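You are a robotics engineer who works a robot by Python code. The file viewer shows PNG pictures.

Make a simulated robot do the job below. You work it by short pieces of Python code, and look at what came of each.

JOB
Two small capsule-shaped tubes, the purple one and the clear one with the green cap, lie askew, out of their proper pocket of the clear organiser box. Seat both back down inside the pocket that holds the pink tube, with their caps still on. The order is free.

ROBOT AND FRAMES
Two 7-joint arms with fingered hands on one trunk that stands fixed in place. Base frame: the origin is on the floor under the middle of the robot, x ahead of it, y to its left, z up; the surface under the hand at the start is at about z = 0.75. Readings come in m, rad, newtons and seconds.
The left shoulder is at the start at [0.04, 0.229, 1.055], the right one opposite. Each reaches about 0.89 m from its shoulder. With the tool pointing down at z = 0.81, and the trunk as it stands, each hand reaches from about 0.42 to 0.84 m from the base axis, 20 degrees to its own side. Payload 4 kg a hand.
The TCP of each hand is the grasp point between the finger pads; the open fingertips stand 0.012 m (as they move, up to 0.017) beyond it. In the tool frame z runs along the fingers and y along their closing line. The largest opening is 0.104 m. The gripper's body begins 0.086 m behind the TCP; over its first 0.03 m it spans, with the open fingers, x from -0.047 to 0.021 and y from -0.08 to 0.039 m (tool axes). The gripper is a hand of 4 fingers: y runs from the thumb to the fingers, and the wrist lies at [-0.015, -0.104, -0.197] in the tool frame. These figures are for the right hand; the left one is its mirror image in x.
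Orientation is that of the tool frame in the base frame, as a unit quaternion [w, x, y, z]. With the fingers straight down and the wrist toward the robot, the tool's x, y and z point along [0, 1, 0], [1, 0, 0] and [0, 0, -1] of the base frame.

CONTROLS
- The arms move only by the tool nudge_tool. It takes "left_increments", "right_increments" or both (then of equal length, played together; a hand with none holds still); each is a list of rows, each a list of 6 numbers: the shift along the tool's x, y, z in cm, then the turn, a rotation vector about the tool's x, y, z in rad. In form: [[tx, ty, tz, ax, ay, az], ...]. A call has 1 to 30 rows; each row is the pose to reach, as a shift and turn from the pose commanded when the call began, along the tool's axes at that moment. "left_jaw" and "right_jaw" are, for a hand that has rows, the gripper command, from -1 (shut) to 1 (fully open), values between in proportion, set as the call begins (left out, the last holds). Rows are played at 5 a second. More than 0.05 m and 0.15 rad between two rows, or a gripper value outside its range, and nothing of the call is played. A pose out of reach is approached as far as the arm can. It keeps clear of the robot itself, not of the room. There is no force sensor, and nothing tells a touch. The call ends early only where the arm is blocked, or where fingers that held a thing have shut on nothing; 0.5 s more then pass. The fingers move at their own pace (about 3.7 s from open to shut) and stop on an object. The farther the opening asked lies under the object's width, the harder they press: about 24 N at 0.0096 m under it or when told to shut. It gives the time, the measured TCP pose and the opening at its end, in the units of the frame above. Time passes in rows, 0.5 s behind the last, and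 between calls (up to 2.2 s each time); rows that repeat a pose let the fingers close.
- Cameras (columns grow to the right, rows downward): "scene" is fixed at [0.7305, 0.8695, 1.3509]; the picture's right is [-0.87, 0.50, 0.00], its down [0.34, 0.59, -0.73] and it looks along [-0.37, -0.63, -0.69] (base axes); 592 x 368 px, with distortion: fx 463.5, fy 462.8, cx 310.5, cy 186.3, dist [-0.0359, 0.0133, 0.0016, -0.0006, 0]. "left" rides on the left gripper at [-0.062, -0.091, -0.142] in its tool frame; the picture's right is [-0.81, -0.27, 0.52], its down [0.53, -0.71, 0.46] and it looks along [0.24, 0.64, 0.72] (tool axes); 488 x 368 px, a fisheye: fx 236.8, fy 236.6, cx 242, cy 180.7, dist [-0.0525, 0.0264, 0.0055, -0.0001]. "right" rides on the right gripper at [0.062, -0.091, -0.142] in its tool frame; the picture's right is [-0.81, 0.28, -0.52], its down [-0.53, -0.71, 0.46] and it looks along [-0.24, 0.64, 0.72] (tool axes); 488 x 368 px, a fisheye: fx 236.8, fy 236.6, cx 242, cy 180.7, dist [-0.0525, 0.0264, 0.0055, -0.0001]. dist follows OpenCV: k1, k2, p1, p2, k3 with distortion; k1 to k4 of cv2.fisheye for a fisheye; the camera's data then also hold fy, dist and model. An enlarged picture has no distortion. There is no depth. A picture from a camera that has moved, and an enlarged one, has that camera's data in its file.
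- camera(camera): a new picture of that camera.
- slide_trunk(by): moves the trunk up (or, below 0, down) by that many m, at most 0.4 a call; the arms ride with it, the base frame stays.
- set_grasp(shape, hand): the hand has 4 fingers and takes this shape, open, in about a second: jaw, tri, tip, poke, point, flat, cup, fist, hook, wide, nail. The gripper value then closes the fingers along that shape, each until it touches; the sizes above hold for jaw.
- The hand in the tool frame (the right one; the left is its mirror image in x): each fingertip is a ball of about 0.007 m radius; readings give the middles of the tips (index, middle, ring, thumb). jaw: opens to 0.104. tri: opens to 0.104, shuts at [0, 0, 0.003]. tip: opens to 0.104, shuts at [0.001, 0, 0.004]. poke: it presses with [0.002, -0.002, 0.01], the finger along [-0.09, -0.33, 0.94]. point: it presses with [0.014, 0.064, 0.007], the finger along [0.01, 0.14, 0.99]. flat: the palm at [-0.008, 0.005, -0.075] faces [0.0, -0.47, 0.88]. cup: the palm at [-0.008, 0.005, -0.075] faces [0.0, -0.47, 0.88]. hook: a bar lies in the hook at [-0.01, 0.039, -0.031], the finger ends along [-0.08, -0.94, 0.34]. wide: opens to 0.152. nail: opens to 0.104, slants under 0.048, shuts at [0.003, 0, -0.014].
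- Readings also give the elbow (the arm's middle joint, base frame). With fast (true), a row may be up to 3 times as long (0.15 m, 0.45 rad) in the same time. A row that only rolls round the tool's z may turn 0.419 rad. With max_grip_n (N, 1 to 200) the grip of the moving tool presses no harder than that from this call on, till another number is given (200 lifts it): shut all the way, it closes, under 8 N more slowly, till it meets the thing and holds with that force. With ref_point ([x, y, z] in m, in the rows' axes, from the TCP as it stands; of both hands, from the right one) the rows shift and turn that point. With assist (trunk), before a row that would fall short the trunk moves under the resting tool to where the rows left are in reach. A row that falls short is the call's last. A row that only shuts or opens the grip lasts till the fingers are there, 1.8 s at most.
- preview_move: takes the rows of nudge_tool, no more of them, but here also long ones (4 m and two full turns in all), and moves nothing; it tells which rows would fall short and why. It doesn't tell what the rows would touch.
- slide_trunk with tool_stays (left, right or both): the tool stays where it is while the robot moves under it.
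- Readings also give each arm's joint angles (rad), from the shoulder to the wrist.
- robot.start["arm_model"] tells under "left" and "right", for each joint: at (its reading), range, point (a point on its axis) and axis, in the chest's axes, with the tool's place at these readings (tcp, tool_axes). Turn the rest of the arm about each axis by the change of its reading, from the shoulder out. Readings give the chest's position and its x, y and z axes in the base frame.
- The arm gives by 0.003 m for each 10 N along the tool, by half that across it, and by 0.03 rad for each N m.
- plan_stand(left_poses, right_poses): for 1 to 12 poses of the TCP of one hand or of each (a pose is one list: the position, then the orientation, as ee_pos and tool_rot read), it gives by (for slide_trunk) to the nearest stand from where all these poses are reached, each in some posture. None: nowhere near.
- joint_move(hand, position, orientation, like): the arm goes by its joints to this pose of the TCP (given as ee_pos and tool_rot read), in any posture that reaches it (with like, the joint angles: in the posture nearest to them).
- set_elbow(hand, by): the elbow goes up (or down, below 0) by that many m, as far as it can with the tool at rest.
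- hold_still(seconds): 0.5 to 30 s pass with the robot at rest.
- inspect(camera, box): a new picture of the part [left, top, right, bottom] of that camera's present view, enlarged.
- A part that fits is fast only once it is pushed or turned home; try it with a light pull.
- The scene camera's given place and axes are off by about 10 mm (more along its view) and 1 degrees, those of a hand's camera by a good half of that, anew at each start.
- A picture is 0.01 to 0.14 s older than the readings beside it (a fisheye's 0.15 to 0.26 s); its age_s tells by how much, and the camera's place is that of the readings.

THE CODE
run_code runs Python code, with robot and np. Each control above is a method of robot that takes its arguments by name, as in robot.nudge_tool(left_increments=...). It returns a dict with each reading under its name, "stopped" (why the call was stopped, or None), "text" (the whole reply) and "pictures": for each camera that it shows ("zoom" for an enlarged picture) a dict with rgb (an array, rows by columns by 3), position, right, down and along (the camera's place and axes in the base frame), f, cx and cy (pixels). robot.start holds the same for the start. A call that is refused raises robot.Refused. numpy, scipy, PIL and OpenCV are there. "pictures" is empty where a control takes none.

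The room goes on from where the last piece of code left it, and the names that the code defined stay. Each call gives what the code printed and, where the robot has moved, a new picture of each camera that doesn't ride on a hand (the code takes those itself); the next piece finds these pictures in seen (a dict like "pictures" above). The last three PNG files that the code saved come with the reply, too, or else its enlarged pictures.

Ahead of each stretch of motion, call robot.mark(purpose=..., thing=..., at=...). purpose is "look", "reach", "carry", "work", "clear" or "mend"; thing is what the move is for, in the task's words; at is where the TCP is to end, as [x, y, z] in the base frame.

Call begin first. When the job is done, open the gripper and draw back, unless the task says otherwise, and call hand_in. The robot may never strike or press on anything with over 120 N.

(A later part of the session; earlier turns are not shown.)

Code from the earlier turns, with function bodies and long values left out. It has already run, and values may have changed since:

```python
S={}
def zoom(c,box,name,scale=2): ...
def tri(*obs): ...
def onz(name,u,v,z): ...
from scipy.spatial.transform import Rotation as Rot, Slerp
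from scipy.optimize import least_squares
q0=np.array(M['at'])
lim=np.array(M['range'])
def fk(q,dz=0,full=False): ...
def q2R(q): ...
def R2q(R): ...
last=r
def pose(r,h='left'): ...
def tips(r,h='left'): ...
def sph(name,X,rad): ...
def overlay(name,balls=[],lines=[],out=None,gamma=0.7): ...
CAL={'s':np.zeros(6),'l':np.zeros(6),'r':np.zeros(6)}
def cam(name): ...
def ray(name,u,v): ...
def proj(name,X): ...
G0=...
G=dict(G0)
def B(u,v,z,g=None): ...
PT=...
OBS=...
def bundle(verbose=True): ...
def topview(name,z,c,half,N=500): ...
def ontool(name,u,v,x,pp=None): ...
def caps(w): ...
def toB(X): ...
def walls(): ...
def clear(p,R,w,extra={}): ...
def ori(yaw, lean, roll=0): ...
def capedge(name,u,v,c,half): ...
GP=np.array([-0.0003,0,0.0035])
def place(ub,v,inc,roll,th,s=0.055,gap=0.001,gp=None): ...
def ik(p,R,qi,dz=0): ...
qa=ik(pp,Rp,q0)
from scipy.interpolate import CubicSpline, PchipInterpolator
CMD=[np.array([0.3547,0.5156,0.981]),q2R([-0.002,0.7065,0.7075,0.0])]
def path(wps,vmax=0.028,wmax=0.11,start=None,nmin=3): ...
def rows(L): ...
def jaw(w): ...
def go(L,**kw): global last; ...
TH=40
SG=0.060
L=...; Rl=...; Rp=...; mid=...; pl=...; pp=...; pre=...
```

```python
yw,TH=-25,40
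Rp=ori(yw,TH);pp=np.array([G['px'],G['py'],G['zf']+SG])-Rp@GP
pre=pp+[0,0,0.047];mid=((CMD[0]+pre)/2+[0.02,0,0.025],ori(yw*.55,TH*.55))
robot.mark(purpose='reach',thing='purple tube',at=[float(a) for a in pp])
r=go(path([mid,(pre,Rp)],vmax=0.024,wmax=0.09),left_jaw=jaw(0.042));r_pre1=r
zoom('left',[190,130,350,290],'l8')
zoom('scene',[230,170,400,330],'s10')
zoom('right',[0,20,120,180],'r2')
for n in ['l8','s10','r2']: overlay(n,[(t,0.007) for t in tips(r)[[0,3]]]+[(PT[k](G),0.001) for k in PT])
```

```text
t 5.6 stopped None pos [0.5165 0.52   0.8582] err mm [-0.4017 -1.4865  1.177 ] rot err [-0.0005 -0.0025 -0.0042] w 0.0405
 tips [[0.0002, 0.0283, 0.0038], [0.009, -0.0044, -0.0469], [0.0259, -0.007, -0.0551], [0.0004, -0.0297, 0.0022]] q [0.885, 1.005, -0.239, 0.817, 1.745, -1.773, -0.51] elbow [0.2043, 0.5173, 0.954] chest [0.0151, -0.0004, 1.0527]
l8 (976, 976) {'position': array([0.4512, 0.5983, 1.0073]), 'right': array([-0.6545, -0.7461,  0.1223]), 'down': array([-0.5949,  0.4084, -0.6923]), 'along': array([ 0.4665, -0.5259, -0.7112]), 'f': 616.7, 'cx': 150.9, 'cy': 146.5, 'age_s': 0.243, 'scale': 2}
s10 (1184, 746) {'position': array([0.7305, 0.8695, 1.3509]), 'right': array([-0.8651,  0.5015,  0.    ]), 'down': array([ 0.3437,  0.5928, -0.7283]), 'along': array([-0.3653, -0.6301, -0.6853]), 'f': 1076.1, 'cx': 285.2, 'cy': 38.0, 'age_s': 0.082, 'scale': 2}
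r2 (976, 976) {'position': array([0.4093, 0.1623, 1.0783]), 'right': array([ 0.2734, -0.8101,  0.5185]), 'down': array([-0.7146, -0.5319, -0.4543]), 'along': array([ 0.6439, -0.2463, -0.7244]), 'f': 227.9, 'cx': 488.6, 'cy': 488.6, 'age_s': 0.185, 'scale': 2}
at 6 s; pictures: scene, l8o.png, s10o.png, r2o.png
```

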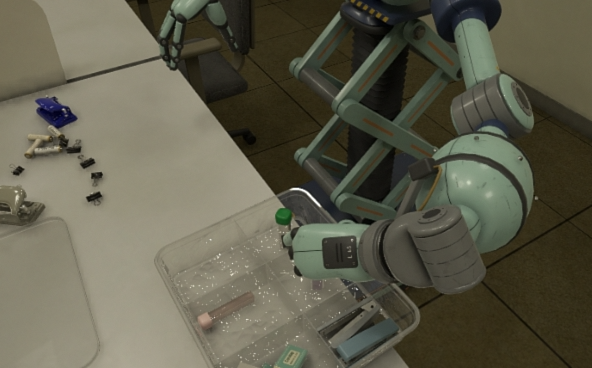

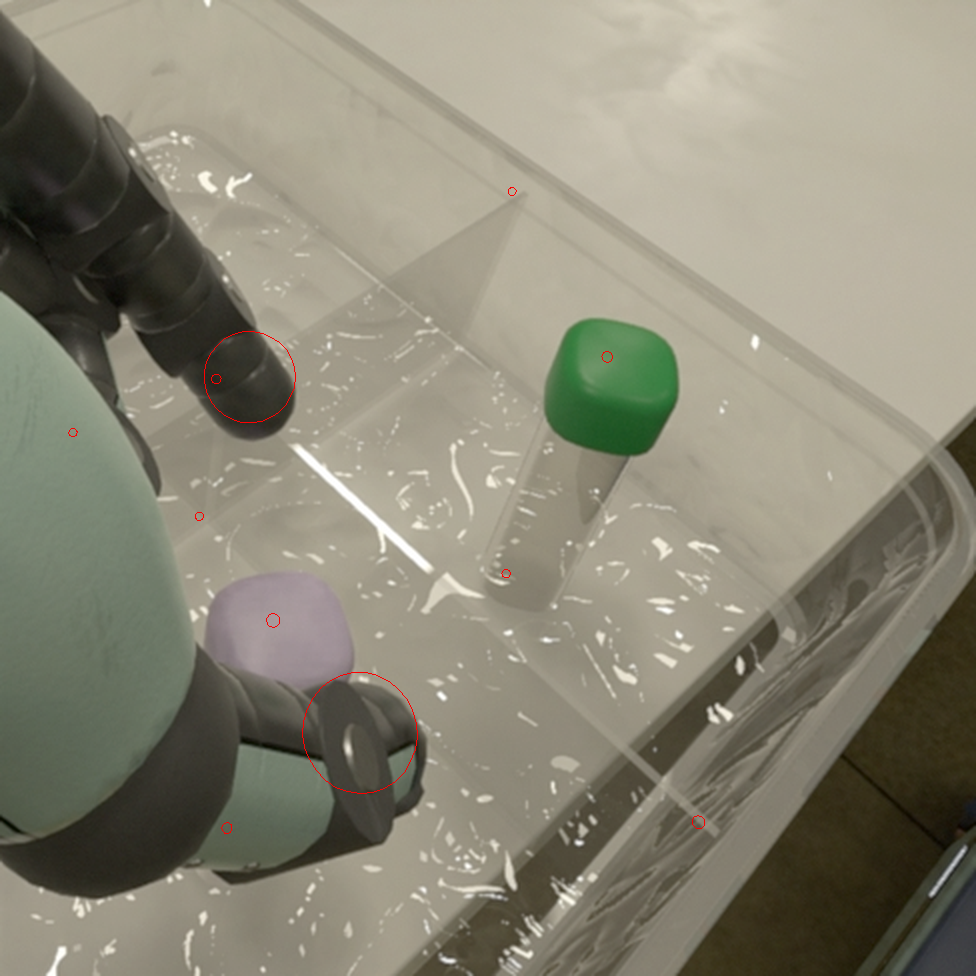

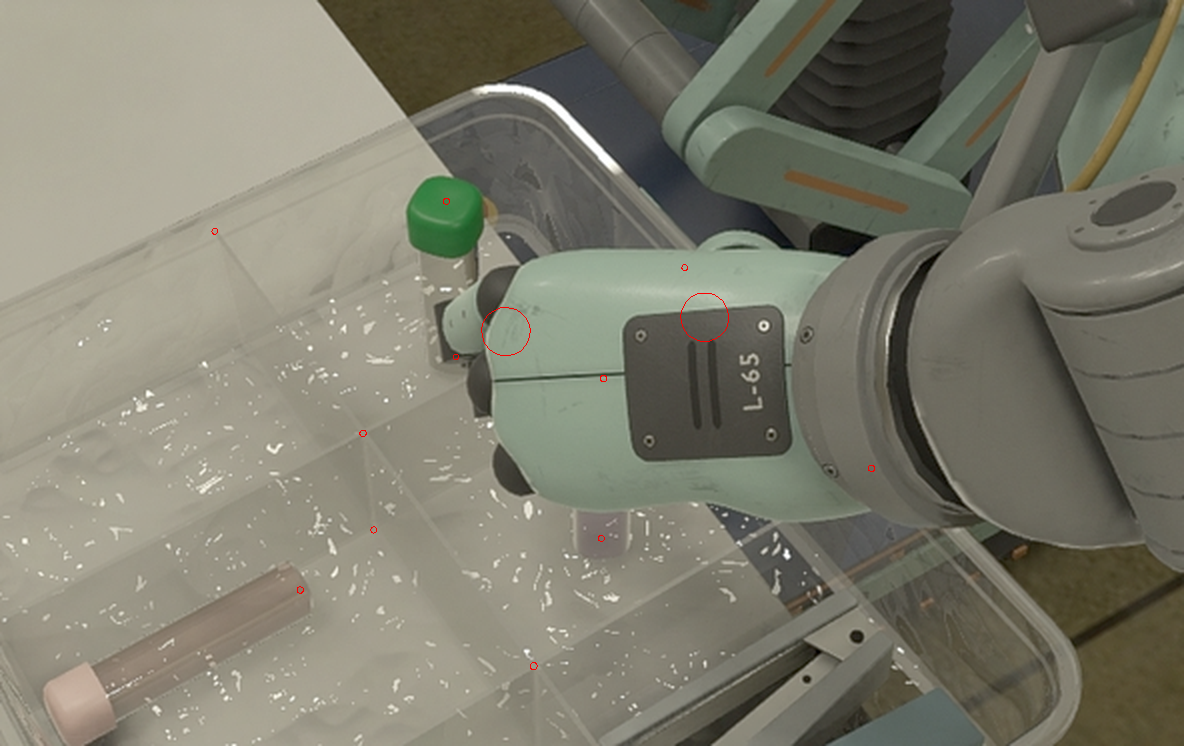

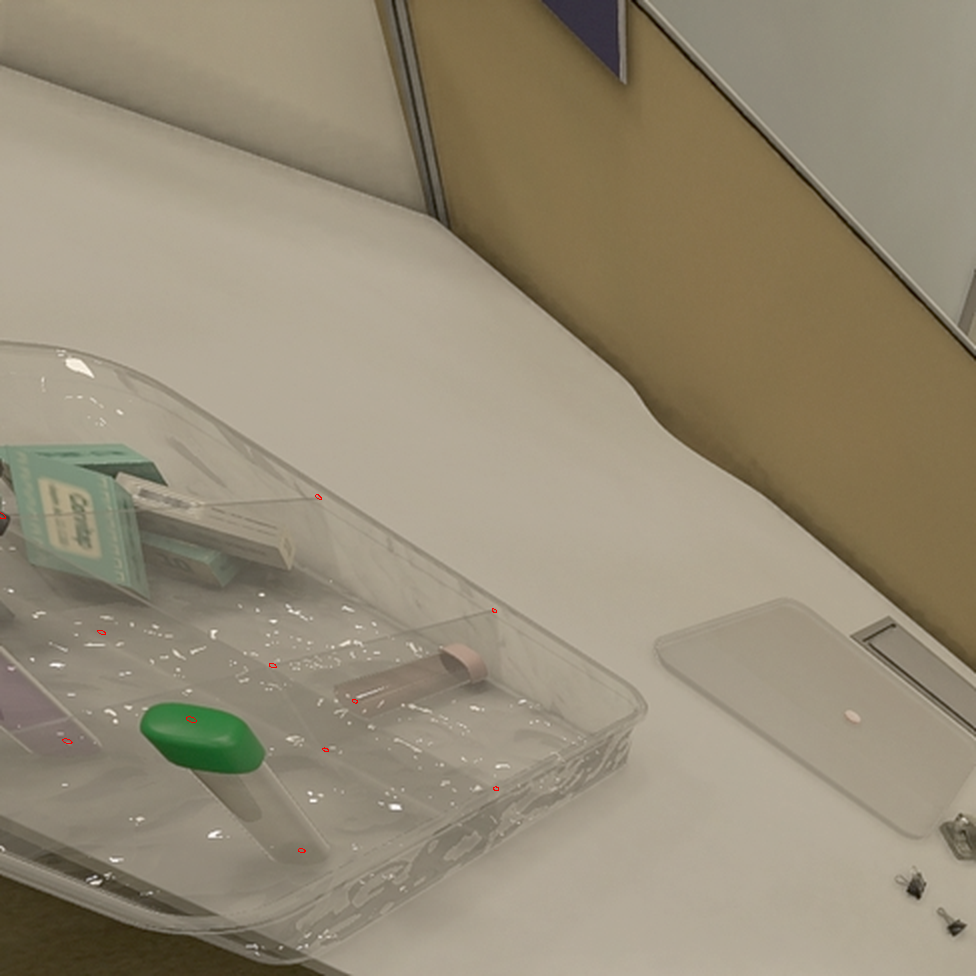

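```python
t1=tips(r_pre1)
OBS+=[('l8',525,193,'le',3),('l8',620,361,'gt',4),('l8',523,579,'gb',4),('l8',717,833,'d1n',4),('l8',284,627,'pt',5),('l8',206,523,'c1f',6),('l8',251,394,t1[0],5),('l8',366,742,t1[3],8)]
bundle()
pp2=np.array([G['px'],G['py'],G['zf']+SG])-Rp@GP;print(pp,pp2,clear(pp2,Rp,0.042))
print('cap edge',capedge('s8',590,318,np.array([G['px'],G['py']]),0.0108),capedge('s9',615,316,np.array([G['gx'],G['gy']]),0.0125))
overlay('l8',[(t,0.007) for t in t1[[0,3]]]+[(PT[k](G),0.001) for k in PT])
```

```text
{'s': array([-0.0012,  0.0032,  0.0183, -0.004 ,  0.0061,  0.0082]), 'l': array([-0.0022, -0.0006,  0.0103, -0.0057,  0.0073,  0.0025]), 'r': array([ 0.    , -0.0032,  0.0027,  0.0043, -0.002 ,  0.    ])}
{'bx': (0.5752, 0.0009), 'by': (0.478, 0.0011), 'yaw': (0.0468, 0.0042), 'zt': (0.8012, 0.0014), 'zf': (0.75, 0.0017), 'L': (0.1222, 0.0007), 'W': (0.0967, 0.0007), 'W0': (0.101, 0.0009), 'gx': (0.5183, 0.0008), 'gy': (0.4295, 0.0012), 'gh': (0.0801, 0.0012), 'px': (0.5143, 0.0008), 'py': (0.5194, 0.0009), 'ph': (0.0837, 0.0015), 'kx': (0.6076, 0.0016), 'ky': (0.4922, 0.0015)}
[('l1', 'gb', [4.0, 2.0]), ('s2', 'c1', [-2.0, -3.0]), ('s1', 'd1n', [5.0, 1.0]), ('l1', 'd1n', [2.0, 9.0]), ('l1', 'le', [0.0, -3.0]), ('s7', 'tip', [-6.0, 11.0]), ('s7', 'tip', [4.0, 7.0]), ('s7', 'tip', [-1.0, -7.0]), ('l5', 'tip', [1.0, 4.0]), ('l8', 'le', [-4.0, -0.0]), ('l8', 'gb', [-6.0, -2.0]), ('l8', 'tip', [1.0, -12.0])]
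[0.5169 0.5215 0.81  ] [0.5154 0.5216 0.8124] [('long', (11.1, 9)), ('d2', (14.2, 10)), ('d1', (23.2, 2))]
cap edge 0.06994722012865096 0.06602813867386725
at 6 s; pictures: l8o.png
```

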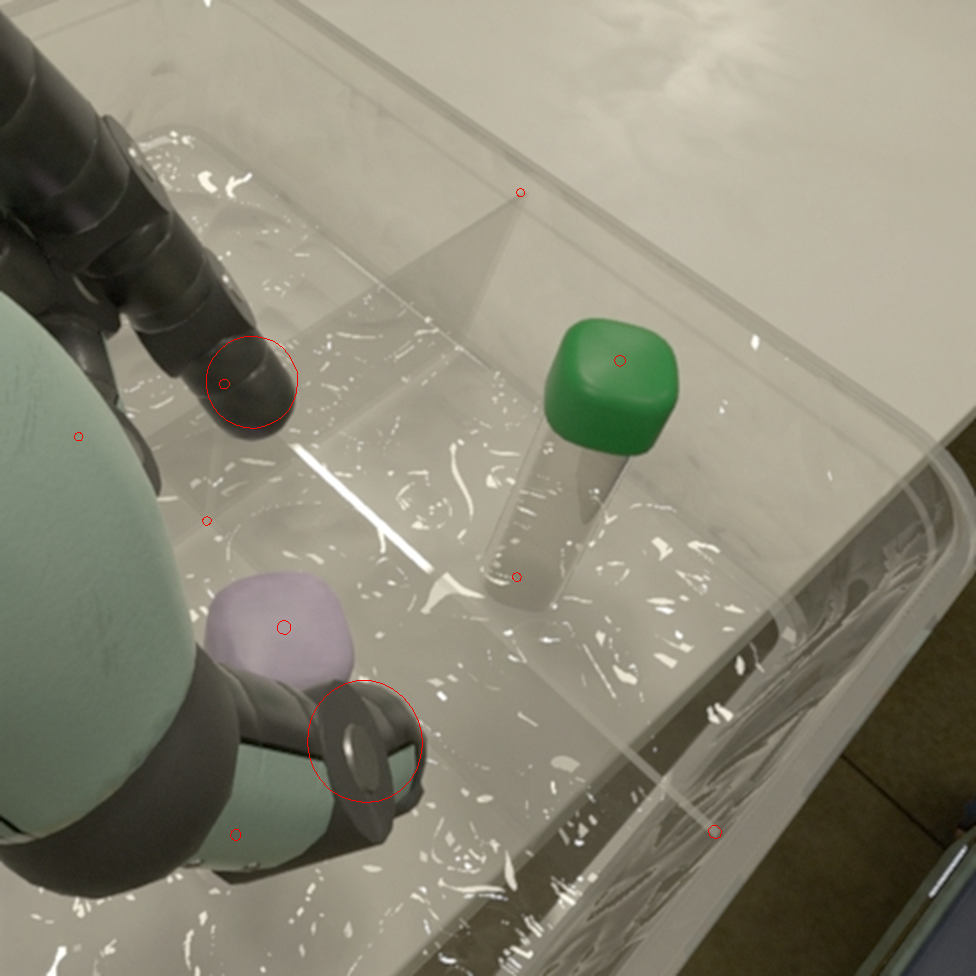

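```python
OFF=np.array([-0.0003,-0.001,0.0008])
r=go(path([(pp2-OFF,Rp)],vmax=0.010),left_jaw=jaw(0.036));r_g1=r
zoom('left',[190,130,350,290],'l9')
zoom('left',[205,165,285,245],'l10')
def tubelines(c,h,hw,yaw,zs):
    o=[]
    for z in zs:
        a=np.linspace(0,2*np.pi,41);x=hw*np.sign(np.cos(a))*np.abs(np.cos(a))**(2/3.2);y=hw*np.sign(np.sin(a))*np.abs(np.sin(a))**(2/3.2);cy,sy=np.cos(np.radians(yaw)),np.sin(np.radians(yaw))
        o.append(np.c_[c[0]+cy*x-sy*y,c[1]+sy*x+cy*y,np.full(41,G['zf']+z)])
    return o
for n in ['l9','l10']: overlay(n,[(t,0.007) for t in tips(r)[[0,3]]]+[(PT[k](G),0.001) for k in PT],tubelines((G['px'],G['py']),0,0.0108,60,[0.07,0.081])+tubelines((G['px'],G['py']),0,0.0092,60,[0,0.06]))
```

```text
t 7.2 stopped None pos [0.5155 0.5224 0.8137] err mm [-0.1794 -0.2338  2.0573] rot err [-0.0005 -0.0025 -0.0042] w 0.0369
 tips [[-0.0006, 0.0249, 0.0038], [0.009, -0.0044, -0.0469], [0.0259, -0.007, -0.0551], [-0.0004, -0.0259, 0.002]] q [0.834, 0.974, -0.234, 0.752, 1.731, -1.737, -0.604] elbow [0.2062, 0.5113, 0.9427] chest [0.0153, -0.0005, 1.0527]
l9 (976, 976) {'position': array([0.4522, 0.6016, 0.9629]), 'right': array([-0.6561, -0.7444,  0.1239]), 'down': array([-0.5945,  0.4087, -0.6925]), 'along': array([ 0.4648, -0.5281, -0.7107]), 'f': 616.7, 'cx': 150.9, 'cy': 146.5, 'age_s': 0.234, 'scale': 2}
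l10 (976, 976) {'position': array([0.4522, 0.6016, 0.9629]), 'right': array([-0.6561, -0.7444,  0.1239]), 'down': array([-0.5945,  0.4087, -0.6925]), 'along': array([ 0.4648, -0.5281, -0.7107]), 'f': 1387.1, 'cx': 225.2, 'cy': 93.9, 'age_s': 0.234, 'scale': 2}
at 7 s; pictures: scene, l10.png, l9o.png, l10o.png
```

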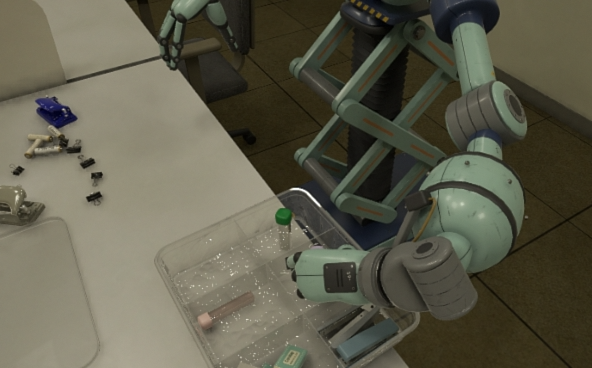

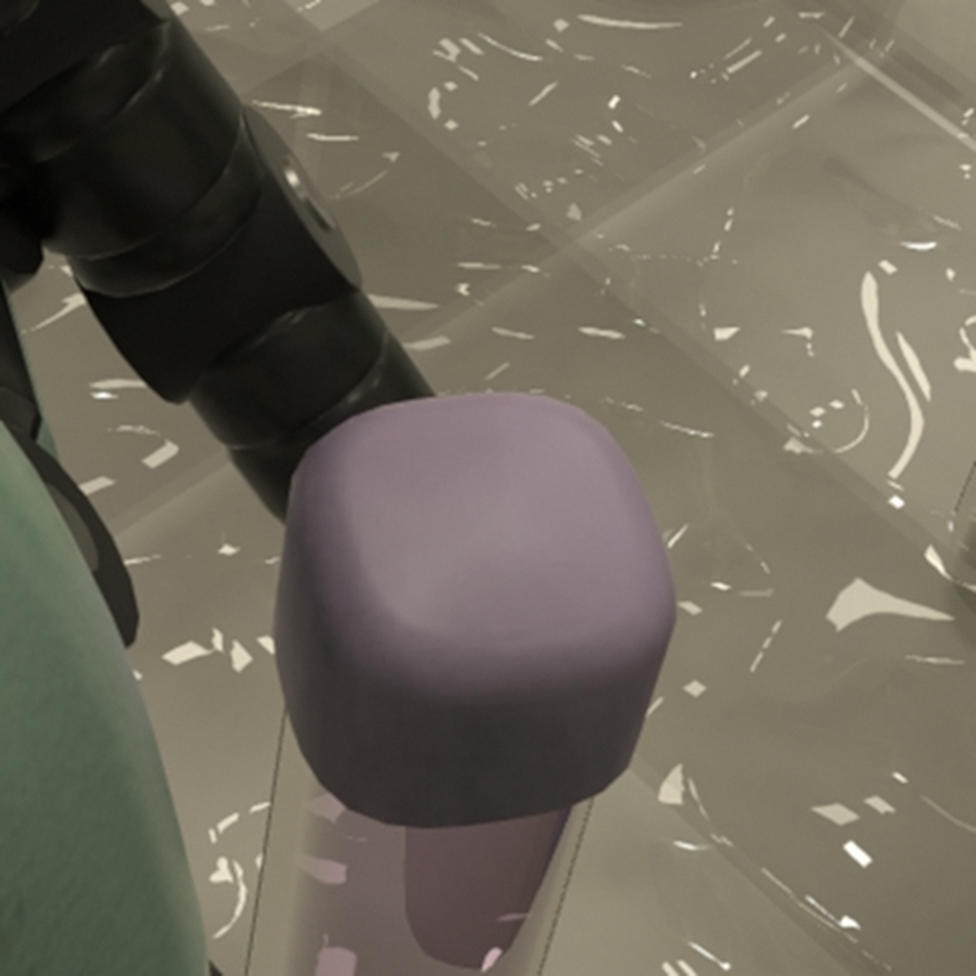

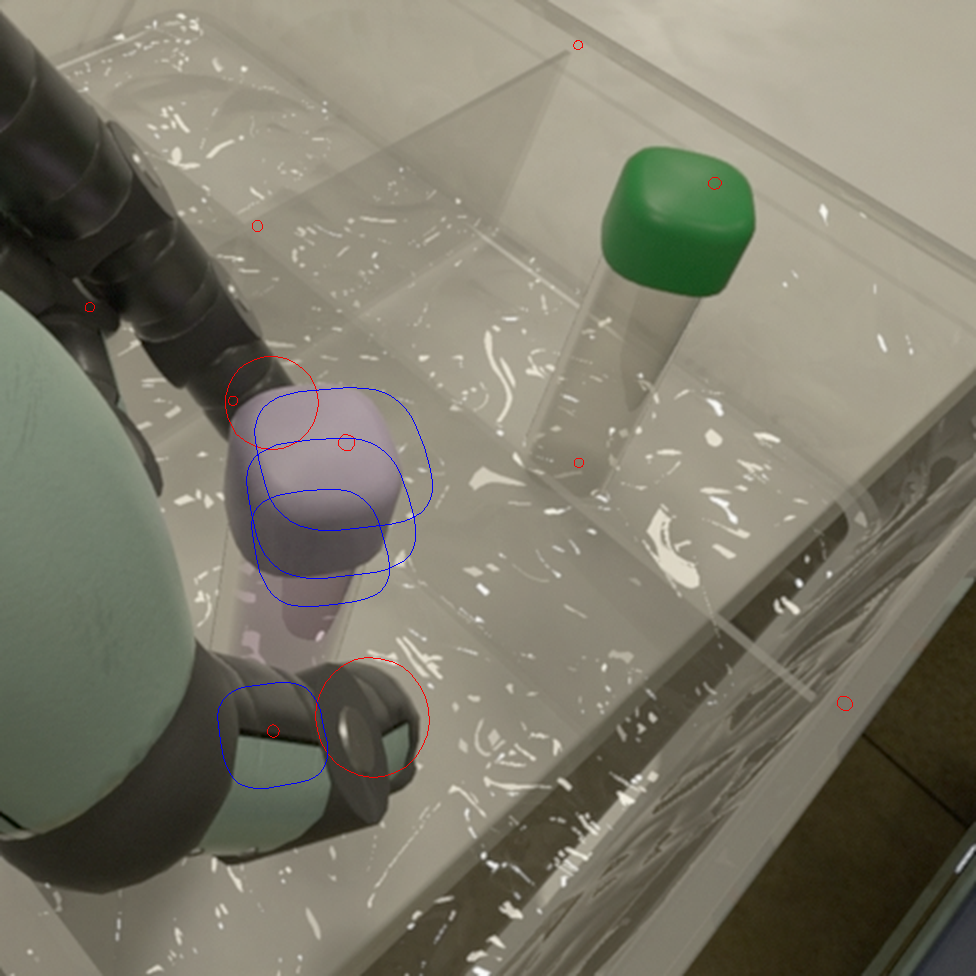

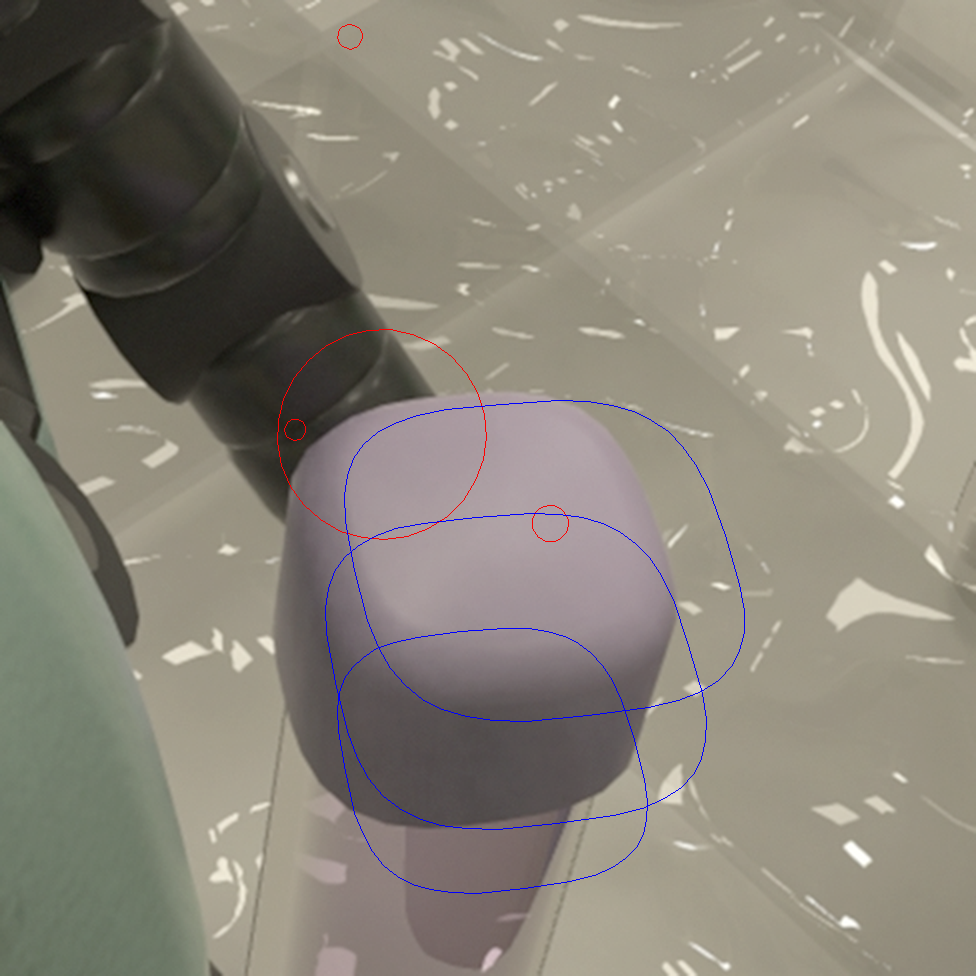

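```python
r=robot.camera(camera='left');print(r['text'])
zoom('left',[190,130,350,290],'l11')
zoom('scene',[230,170,400,330],'s11')
try: tt=[(t,0.007) for t in tips(r)[[0,3]]];r_g1=r
except Exception as e: print(e);tt=[]
overlay('l11',tt+[(PT[k](G),0.001) for k in PT],tubelines((G['px'],G['py']),0,0.0108,60,[0.07,0.081])+tubelines((G['px'],G['py']),0,0.0092,60,[0,0.06]))
```

```text
taken
l11 (976, 976) {'position': array([0.4522, 0.6016, 0.9629]), 'right': array([-0.6561, -0.7444,  0.1239]), 'down': array([-0.5945,  0.4087, -0.6925]), 'along': array([ 0.4648, -0.5281, -0.7107]), 'f': 616.7, 'cx': 150.9, 'cy': 146.5, 'age_s': 0.234, 'scale': 2}
s11 (1184, 746) {'position': array([0.7305, 0.8695, 1.3509]), 'right': array([-0.8651,  0.5015,  0.    ]), 'down': array([ 0.3437,  0.5928, -0.7283]), 'along': array([-0.3653, -0.6301, -0.6853]), 'f': 1076.1, 'cx': 285.2, 'cy': 38.0, 'age_s': 0.073, 'scale': 2}
'left_ee_pos'
at 7 s; pictures: l11.png, s11.png, l11o.png
```

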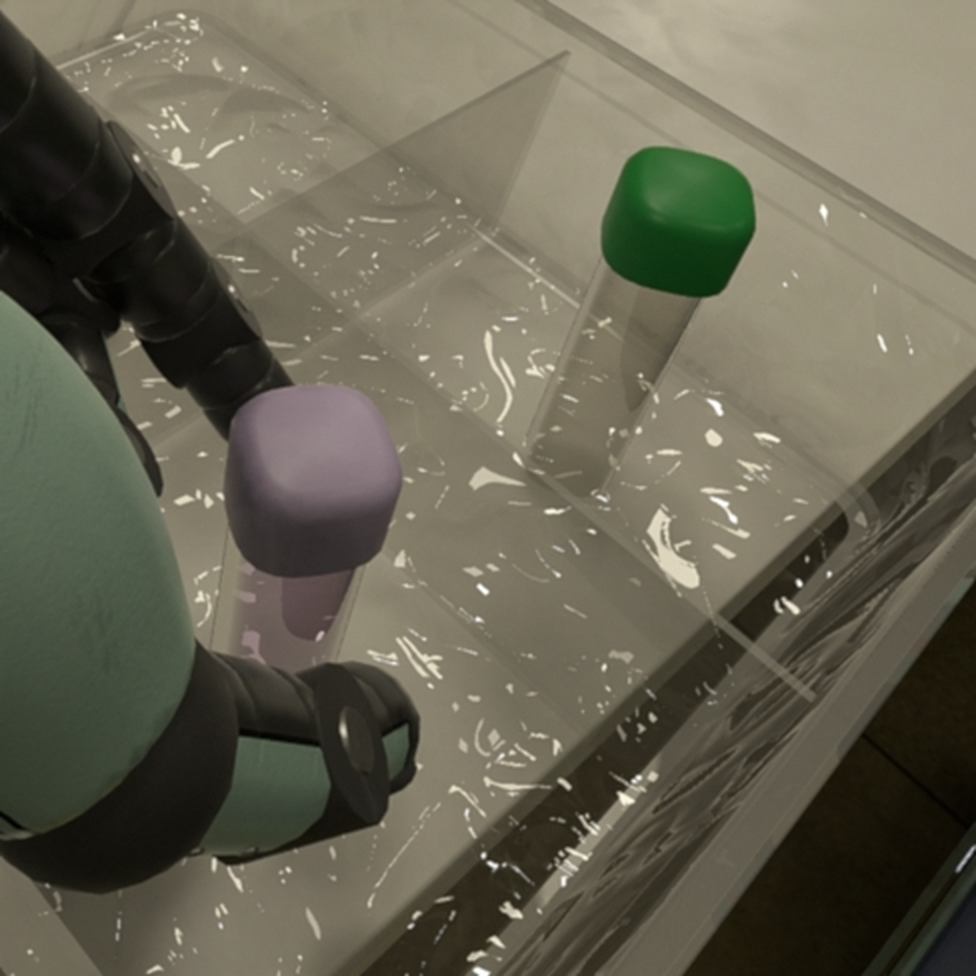

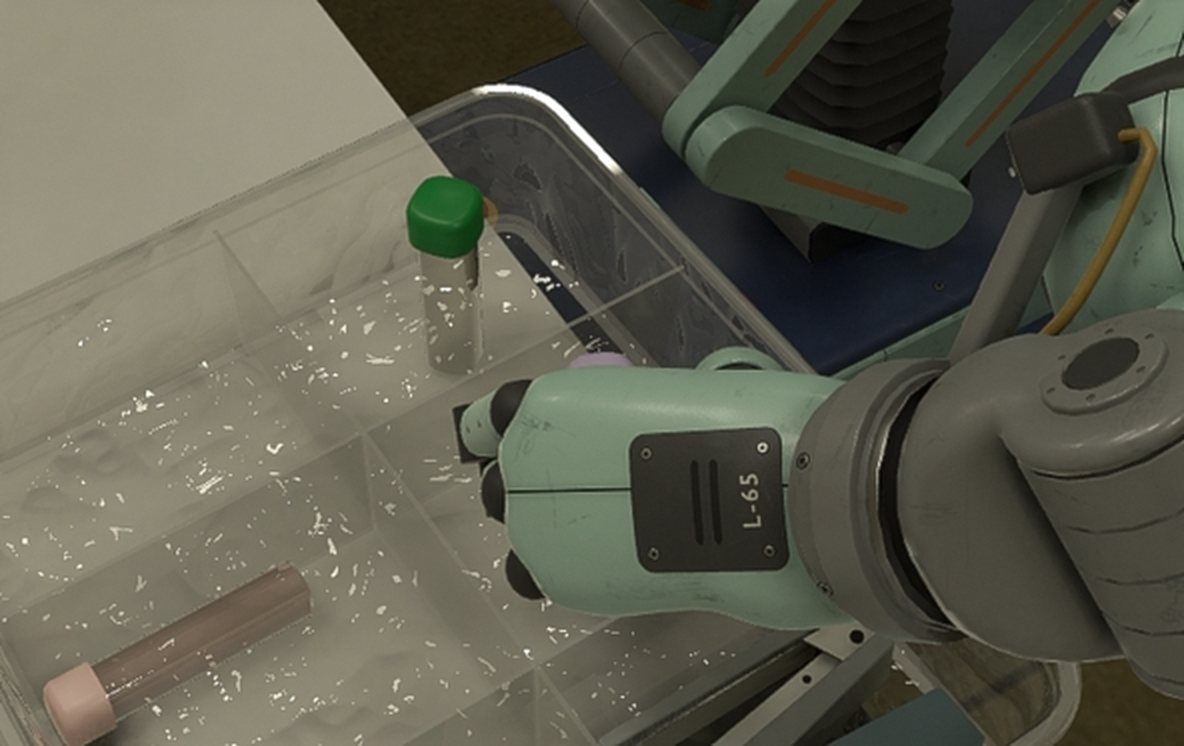

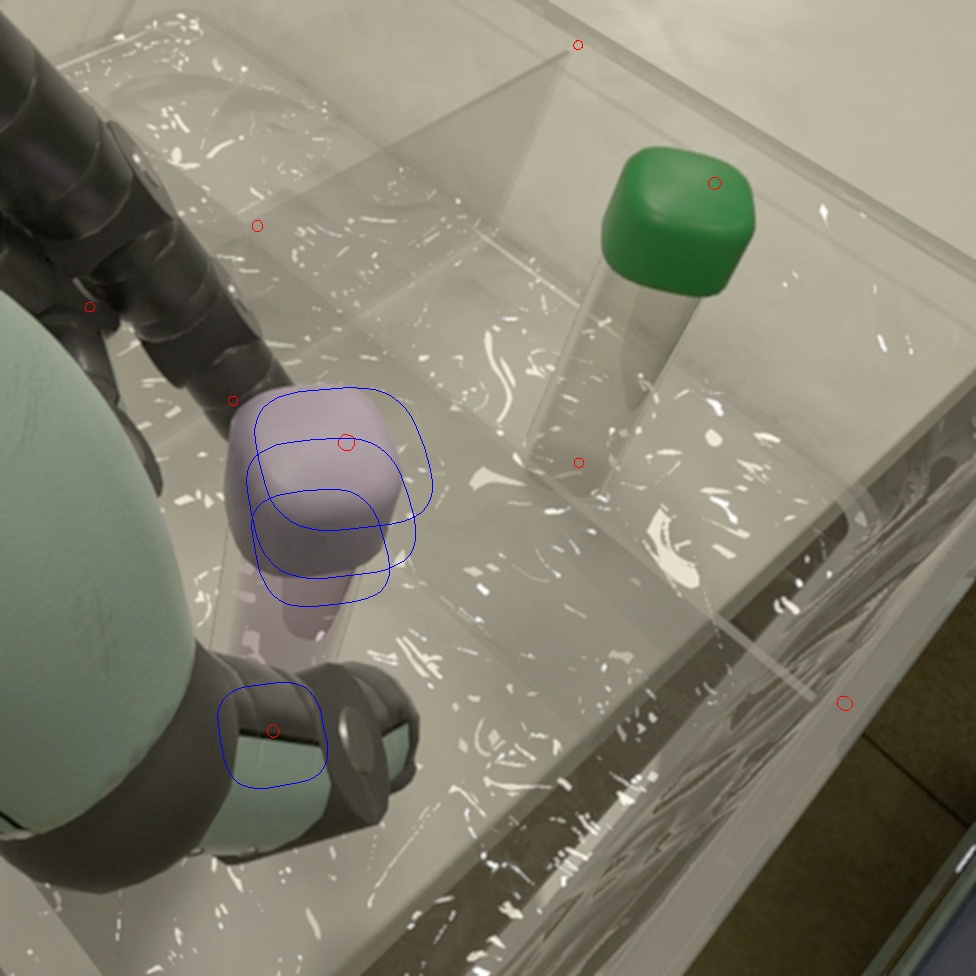

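```python
CT=np.array([-0.062,-0.091,-0.142])
Z=S['l1'];RCT=pose(robot.start)[1].T@np.array([Z['right'],Z['down'],Z['along']]).T
for n,rr in [('l1',robot.start),('l8',r_pre1),('l9',r_g1)]:
    Z=S[n];p,R=pose(rr);print(R.T@(Z['position']-p),Rot.from_matrix(RCT.T@R.T@np.array([Z['right'],Z['down'],Z['along']]).T).as_rotvec())
CT=pose(robot.start)[1].T@(S['l1']['position']-pose(robot.start)[0])
def toolof(n):
    Z=S[n];R=np.array([Z['right'],Z['down'],Z['along']]).T@RCT.T;return Z['position']-R@CT,R
print(toolof('l8')[0],toolof('l9')[0],CMD[0])
def tipsin(n,rr):
    p,R=toolof(n);return p+np.array(rr['left_fingertips'])@R.T
GRP={'l1':0,'l2':0,'l8':1,'l9':2};DP={}
OBS=[o for o in OBS if not (o[0]=='l8' and not isinstance(o[3],str))]
t1=tipsin('l8',r_pre1);t2=tipsin('l9',r_g1)
OBS+=[('l8',251,394,t1[0],6),('l8',366,742,t1[3],8),('l9',360,721,t2[3],8),('l9',265,411,t2[0],8),('l9',569,51,'le',3),('l9',692,185,'gt',4),('l9',568,464,'gb',5),('l9',814,697,'d1n',4),('l9',318,441,'pt',5),('l9',246,234,'c1',3)]
def bundle(verbose=True):
    keys=list(G0);ng=max(GRP.values())+1;nk=len(keys)
    def res(x):
        for i,k in enumerate('slr'): CAL[k]=x[6*i:6*i+6]
        g=dict(zip(keys,x[18:18+nk]));dp=x[18+nk:].reshape(-1,6);o=[]
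        for n,u,v,k,sg in OBS:
            X=np.array(PT[k](g)) if isinstance(k,str) else k
            if isinstance(k,str) and n in GRP:
                d=dp[GRP[n]];X=X-d[:3]-np.cross(d[3:],X-toolof(n)[0])
            a,b=proj(n,X);o+=[(a-u)/sg,(b-v)/sg]
        o+=list(x[:6]/[.007,.007,.014,.012,.012,.012])+list(x[6:12]/[.004,.004,.008,.007,.007,.007])+list(x[12:18]/[.004,.004,.008,.007,.007,.007])
        o+=list((x[18:18+nk]-np.array([G0[k] for k in keys]))/0.1)+list((dp/[.001,.001,.001,.003,.003,.003]).ravel())
        return np.array(o)
    s=least_squares(res,np.r_[CAL['s'],CAL['l'],CAL['r'],[G.get(k,G0[k]) for k in keys],np.zeros(6*ng)],loss='soft_l1',x_scale=0.01)
    e=res(s.x);G.update(zip(keys,s.x[18:18+nk]));sd=np.sqrt(np.diag(np.linalg.inv(s.jac.T@s.jac)));DP.update(enumerate(s.x[18+nk:].reshape(-1,6)))
    print(CAL);print({k:(round(float(G[k]),4),round(float(d),4)) for k,d in zip(keys,sd[18:])});print(DP)
    if verbose: print([(o[0],o[3] if isinstance(o[3],str) else 'tip',(e[2*i:2*i+2]*o[4]).round(0).tolist()) for i,o in enumerate(OBS) if np.abs(e[2*i:2*i+2]).max()>1])
bundle()
p,R=toolof('l9');print('grip point',p+DP[2][:3]+R@[-0.0005,-0.0005,0.003],'tube',G['px'],G['py'],G['zf']+SG)
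```

```text
[-0.0621 -0.0894 -0.1419] [-0.  0. -0.]
[-0.063  -0.0921 -0.1421] [-0.002  -0.0025  0.0027]
[-0.0618 -0.0907 -0.1432] [-0.0018  0.0003  0.0032]
[0.5139 0.5212 0.8586] [0.5147 0.5241 0.8143] [0.5157 0.5226 0.8116]
{'s': array([-0.0049,  0.002 ,  0.0137, -0.0073,  0.0097,  0.011 ]), 'l': array([-0.0008,  0.0003,  0.0086, -0.0031,  0.0029,  0.0035]), 'r': array([ 0.001 , -0.0025,  0.0048,  0.0036, -0.0016,  0.0008])}
{'bx': (0.5772, 0.0011), 'by': (0.4774, 0.001), 'yaw': (0.045, 0.004), 'zt': (0.7988, 0.0015), 'zf': (0.7471, 0.0018), 'L': (0.123, 0.0007), 'W': (0.0975, 0.0007), 'W0': (0.1021, 0.0009), 'gx': (0.5199, 0.0009), 'gy': (0.4285, 0.0012), 'gh': (0.0809, 0.001), 'px': (0.5161, 0.001), 'py': (0.5195, 0.001), 'ph': (0.0845, 0.0015), 'kx': (0.6098, 0.0017), 'ky': (0.4916, 0.0015)}
{0: array([-0.0002, -0.0003, -0.0002, -0.0017,  0.0026, -0.0007]), 1: array([ 0.0022,  0.0004, -0.0008,  0.001 , -0.0005,  0.0003]), 2: array([-0.0006, -0.0004,  0.001 ,  0.0002, -0.001 ,  0.0005])}
[('l1', 'pt', [-5.0, -2.0]), ('s1', 'd1n', [3.0, 1.0]), ('l1', 'd1n', [-0.0, 7.0]), ('l2', 'd1f', [5.0, 3.0]), ('l1', 'le', [-0.0, -4.0]), ('s7', 'tip', [-2.0, -9.0]), ('l8', 'tip', [-0.0, 11.0]), ('l9', 'c1', [-0.0, -4.0])]
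grip point [0.5126 0.5218 0.8133] tube 0.5160984438870014 0.51950490046054 0.8071164985634534
at 7 s; pictures: none, as the robot has not moved
```

```python
CT=np.array([-0.0621,-0.0909,-0.1423]);RCT=RCT@Rot.from_rotvec([-0.0013,-0.0007,0.002]).as_matrix()
def fixcam(names,rrs):
    ps=[toolof(names[0])]+[pose(r) for r in rrs];p=np.mean([a[0] for a in ps],0);R=Rot.from_matrix([a[1] for a in ps]).mean().as_matrix()
    for n in names:
        Z=S[n];Z['position']=p+R@CT;Z['right'],Z['down'],Z['along']=(R@RCT).T
    return p,R
r0=dict(left_ee_pos=[0.3545,0.5156,0.9808],left_tool_rot=[-0.002,0.706,0.708,0.0],left_fingertips=[[-0.0006,0.0581,0.003],[0.0088,-0.0045,-0.0422],[0.0247,-0.0068,-0.0514],[0.0003,-0.0595,0.0022]])
fixcam(['l1','l2','l3','l4','l5','l6','l7'],[robot.start,r0]);print(fixcam(['l8'],[r_pre1])[0]);print(fixcam(['l9','l10','l11'],[r_g1])[0])
OBS=[o for o in OBS if not (o[0][0]=='l' and not isinstance(o[3],str))]
t0=tipsin('l5',r0);t1=tipsin('l8',r_pre1);t2=tipsin('l9',r_g1)
OBS+=[('l5',392,151,t0[0],4),('l5',606,828,t0[3],8),('l8',251,394,t1[0],8),('l8',366,742,t1[3],8),('l9',360,721,t2[3],8),('l9',265,411,t2[0],8)]
bundle()
p,R=toolof('l9');gpt=p+DP[2][:3]+R@[-0.0005,-0.0005,0.003];print('grip point',gpt,'tube',G['px'],G['py'],G['zf']+SG)
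d=np.array([G['px'],G['py'],G['zf']+SG])-gpt;print(d,'along closing',d@Rp[:,1],'across',d@ori(-25,0)[:,0])
```

```text
[0.5159 0.52   0.8583]
[0.5157 0.5227 0.8139]
{'s': array([-0.0044,  0.0012,  0.014 , -0.0081,  0.0088,  0.012 ]), 'l': array([-0.001 , -0.0007,  0.0093, -0.0026,  0.0034,  0.0037]), 'r': array([ 0.001 , -0.0027,  0.005 ,  0.0039, -0.0018,  0.0009])}
{'bx': (0.5774, 0.0011), 'by': (0.4772, 0.001), 'yaw': (0.0448, 0.004), 'zt': (0.7992, 0.0015), 'zf': (0.7475, 0.0018), 'L': (0.1227, 0.0007), 'W': (0.0975, 0.0007), 'W0': (0.102, 0.0009), 'gx': (0.5202, 0.0009), 'gy': (0.4284, 0.0012), 'gh': (0.0808, 0.001), 'px': (0.5163, 0.001), 'py': (0.5193, 0.001), 'ph': (0.0846, 0.0015), 'kx': (0.61, 0.0017), 'ky': (0.4915, 0.0015)}
{0: array([-0.    , -0.0004, -0.0001, -0.0021,  0.002 , -0.0008]), 1: array([ 0.001 ,  0.0007, -0.0011,  0.0012, -0.0004,  0.0003]), 2: array([-0.001 , -0.0001,  0.0007,  0.0003, -0.0009,  0.0003])}
[('l1', 'pt', [-5.0, -2.0]), ('l1', 'd1n', [-0.0, 6.0]), ('l2', 'd1f', [5.0, 3.0]), ('l1', 'le', [-0.0, -4.0]), ('s7', 'tip', [-1.0, 7.0]), ('s7', 'tip', [-1.0, -9.0]), ('l9', 'c1', [-1.0, -4.0]), ('l8', 'tip', [1.0, 9.0])]
grip point [0.5133 0.5208 0.8126] tube 0.5162701319998705 0.5193119335557319 0.8074791540120398
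[ 0.003  -0.0015 -0.0052] along closing 0.0033332739818602397 across -5.21291598353797e-05
at 7 s; pictures: none, as the robot has not moved
```

```python
pg_=CMD[0]+[0.0026,-0.0013,-0.0048]
r=go([((CMD[0]+2*pg_)/3,Rp)]+[(pg_,Rp)]*4,left_jaw=-1,max_grip_n=8);r_g2=r
zoom('left',[190,130,350,290],'l12');fixcam(['l12'],[r])
overlay('l12',[(t,0.007) for t in tipsin('l12',r)[[0,3]]]+[(PT[k](G),0.001) for k in PT],tubelines((G['px'],G['py']),0,0.0108,60,[0.07,0.081])+tubelines((G['px'],G['py']),0,0.0092,60,[0,0.06]))
```

```text
t 8.6 stopped None pos [0.5162 0.5206 0.808 ] err mm [-2.0794 -0.7338  1.1573] rot err [-0.0005 -0.0025 -0.0042] w 0.0159
 tips [[0.0001, 0.0151, 0.0044], [0.009, -0.0044, -0.0469], [0.0255, -0.0071, -0.0558], [0.0002, -0.0155, 0.0036]] q [0.833, 0.967, -0.236, 0.745, 1.726, -1.73, -0.611] elbow [0.2102, 0.5082, 0.9407] chest [0.0151, -0.0005, 1.0527]
l12 (976, 976) {'position': array([0.4537, 0.6005, 0.9563]), 'right': array([-0.6547, -0.7457,  0.1233]), 'down': array([-0.5951,  0.4081, -0.6922]), 'along': array([ 0.4659, -0.5267, -0.711 ]), 'f': 616.7, 'cx': 150.9, 'cy': 146.5, 'age_s': 0.229, 'scale': 2}
at 9 s; pictures: scene, l12.png, l12o.png
```

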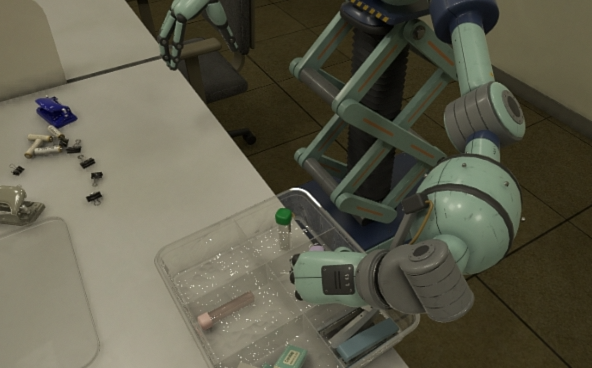

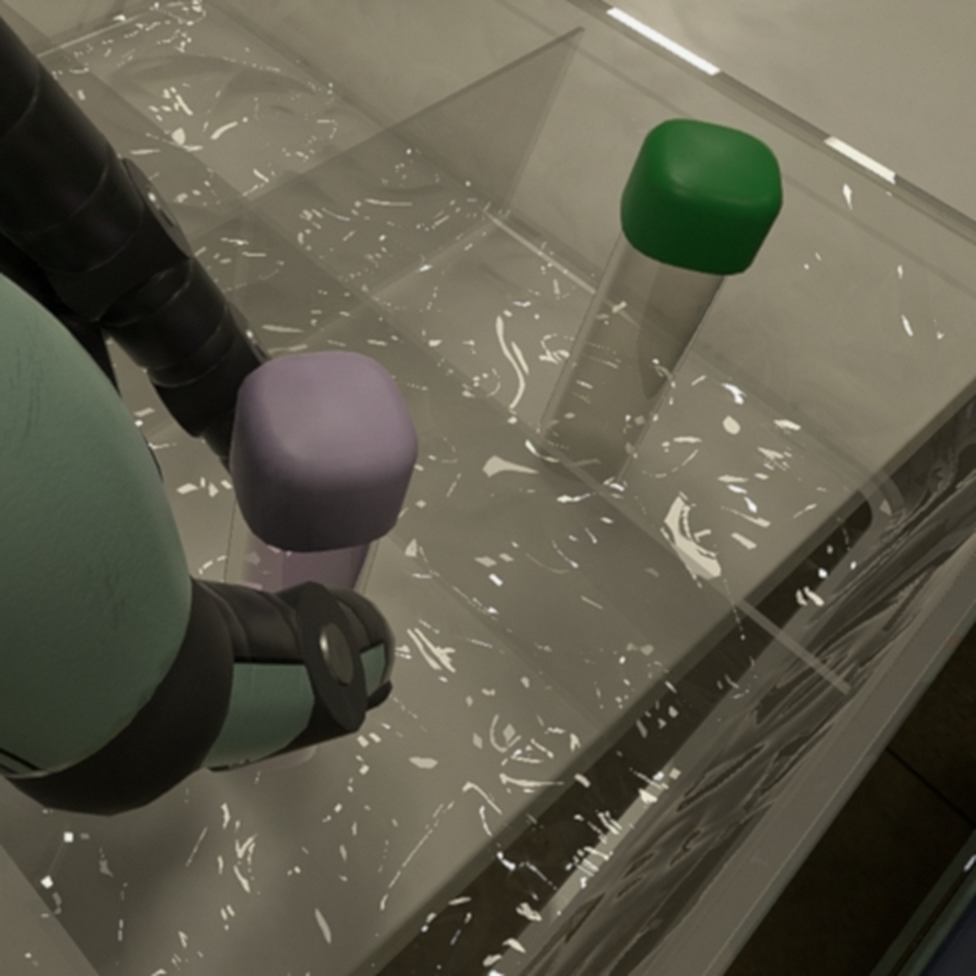

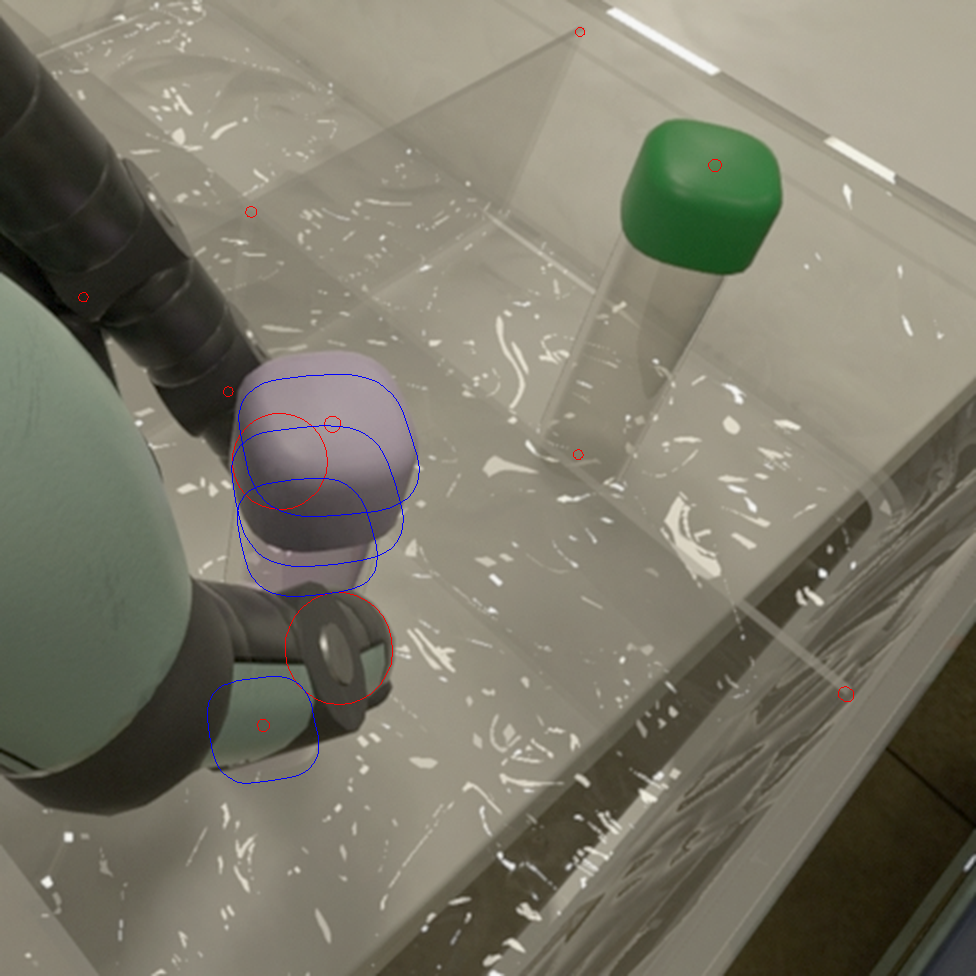

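```python
SG=0.0578;GP=np.array([0,0,0.004])
def tubeclear(p,R,th,s,Ltot=0.084):
    t=R@[np.sin(np.radians(th)),0,np.cos(np.radians(th))];X=toB(np.array([p+R@GP+t*a for a in np.linspace(s-Ltot+.006,s-.006,15)]));o={}
    for k,(lo,hi) in walls().items(): o[k]=round(1000*float(np.linalg.norm(np.maximum(0,np.maximum(np.array(lo)-X,X-np.array(hi))),axis=1).min()-0.0105),1)
    return sorted(o.items(),key=lambda a:a[1])[:2]
def rmid(A,Bb,f): return A@Rot.from_rotvec(f*Rot.from_matrix(A.T@Bb).as_rotvec()).as_matrix()
pl,Rl=place(0.109,0.037,18,-10,TH,SG);print(pl,clear(pl,Rl,0.026))
hov=pl+[-0.004,0,0.05]
L=path([(pg_+[0.002,0,0.04],rmid(Rp,Rl,0.04)),(np.array([0.565,0.52,0.877]),rmid(Rp,Rl,0.55)),(hov,Rl)],vmax=0.018,wmax=0.105)
gu,gv,_=toB([G['gx'],G['gy'],0])[0];EX={'green':([gu-.013,gv-.013,0],[gu+.013,gv+.013,G['zf']+.082])}
cl=[(clear(p,R,0.018,EX)[0],tubeclear(p,R,TH,SG)[0]) for p,R in L];print(len(L),cl)
pv=robot.preview_move(left_increments=rows(L))['text'];print(pv)
if pv.startswith('every') and min(c[1][1] for c in cl[3:])>6 and min(c[0][1][0] for c in cl)>5:
    robot.mark(purpose='carry',thing='purple tube',at=[float(a) for a in pl])
    r=go(L);r_h1=r
    zoom('left',[170,110,350,290],'l13');fixcam(['l13'],[r])
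    zoom('scene',[160,220,340,368],'s12');zoom('right',[0,20,120,130],'r3')
    def heldlines(n,th,s,Lt):
        p,R=toolof(n);t=R@[np.sin(np.radians(th)),0,np.cos(np.radians(th))];g=p+R@GP;return [[g+t*s,g+t*(s-Lt)]]
    def boxlines():
        L_,W=G['L'],G['W'];return [[B(0,0,z),B(L_,0,z),B(L_,W,z),B(0,W,z),B(0,0,z)] for z in [G['zt']]]
    for n in ['l13','s12','r3']: overlay(n,[(t,0.007) for t in tipsin('l13',r)[[0,3]]]+[(PT[k](G),0.001) for k in PT],heldlines('l13',TH,SG,0.0845))
```

```text
[0.6275 0.5169 0.7787] [('d1', (-0.2, 1)), ('pink', (4.2, 2)), ('long', (14.1, 3))]
21 [(('long', (15.0, 9)), ('floor', 2.0)), (('long', (25.2, 9)), ('floor', 12.6)), (('long', (37.1, 9)), ('floor', 24.1)), (('long', (47.0, 9)), ('floor', 33.3)), (('d1', (53.4, 2)), ('d1', 34.7)), (('d1', (58.0, 2)), ('long', 33.8)), (('long', (62.1, 2)), ('long', 26.8)), (('long', (64.6, 2)), ('long', 19.4)), (('long', (66.7, 2)), ('long', 14.5)), (('long', (68.4, 2)), ('long', 15.6)), (('long', (67.2, 6)), ('long', 21.7)), (('long', (65.0, 6)), ('long', 29.9)), (('long', (62.2, 6)), ('long', 37.9)), (('long', (58.1, 6)), ('long', 44.7)), (('long', (53.3, 6)), ('d1', 46.2)), (('long', (48.8, 6)), ('d1', 42.9)), (('long', (45.3, 6)), ('d1', 39.1)), (('long', (43.4, 6)), ('far', 31.9)), (('d1', (37.2, 2)), ('far', 23.8)), (('d1', (31.6, 2)), ('far', 17.1)), (('d1', (27.4, 2)), ('far', 12.2))]
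every row is in reach
left fingertips at the last pose, as now bent (base frame): [[0.626, 0.502, 0.829], [0.604, 0.526, 0.873], [0.612, 0.533, 0.889], [0.623, 0.531, 0.825]]
t 13.1 stopped None pos [0.6227 0.5173 0.8306] err mm [-0.8261  0.3946  1.8696] rot err [0.0016 0.0028 0.0019] w 0.0162
 tips [[0.0001, 0.0151, 0.0044], [0.008, -0.0028, -0.0579], [0.025, -0.0042, -0.0659], [0.0005, -0.0138, 0.0021]] q [0.885, 0.888, -0.201, 0.874, 1.653, -1.543, -1.934] elbow [0.2324, 0.492, 0.9386] chest [0.0145, -0.0001, 1.054]
l13 (976, 976) {'position': array([0.486 , 0.6083, 0.9017]), 'right': array([-0.431 ,  0.0857, -0.8983]), 'down': array([ 0.6203,  0.7511, -0.2259]), 'along': array([ 0.6553, -0.6546, -0.377 ]), 'f': 547.5, 'cx': 188.8, 'cy': 184.8, 'age_s': 0.231, 'scale': 2}
s12 (1184, 746) {'position': array([0.7305, 0.8695, 1.3509]), 'right': array([-0.8651,  0.5015,  0.    ]), 'down': array([ 0.3437,  0.5928, -0.7283]), 'along': array([-0.3653, -0.6301, -0.6853]), 'f': 1158.9, 'cx': 448.2, 'cy': -84.6, 'age_s': 0.069, 'scale': 2}
r3 (976, 976) {'position': array([0.4093, 0.1622, 1.0783]), 'right': array([ 0.2733, -0.8102,  0.5185]), 'down': array([-0.7146, -0.5319, -0.4544]), 'along': array([ 0.6439, -0.2463, -0.7244]), 'f': 256.8, 'cx': 550.5, 'cy': 550.5, 'age_s': 0.206, 'scale': 2}
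at 13 s; pictures: scene, l13o.png, s12o.png, r3o.png
```

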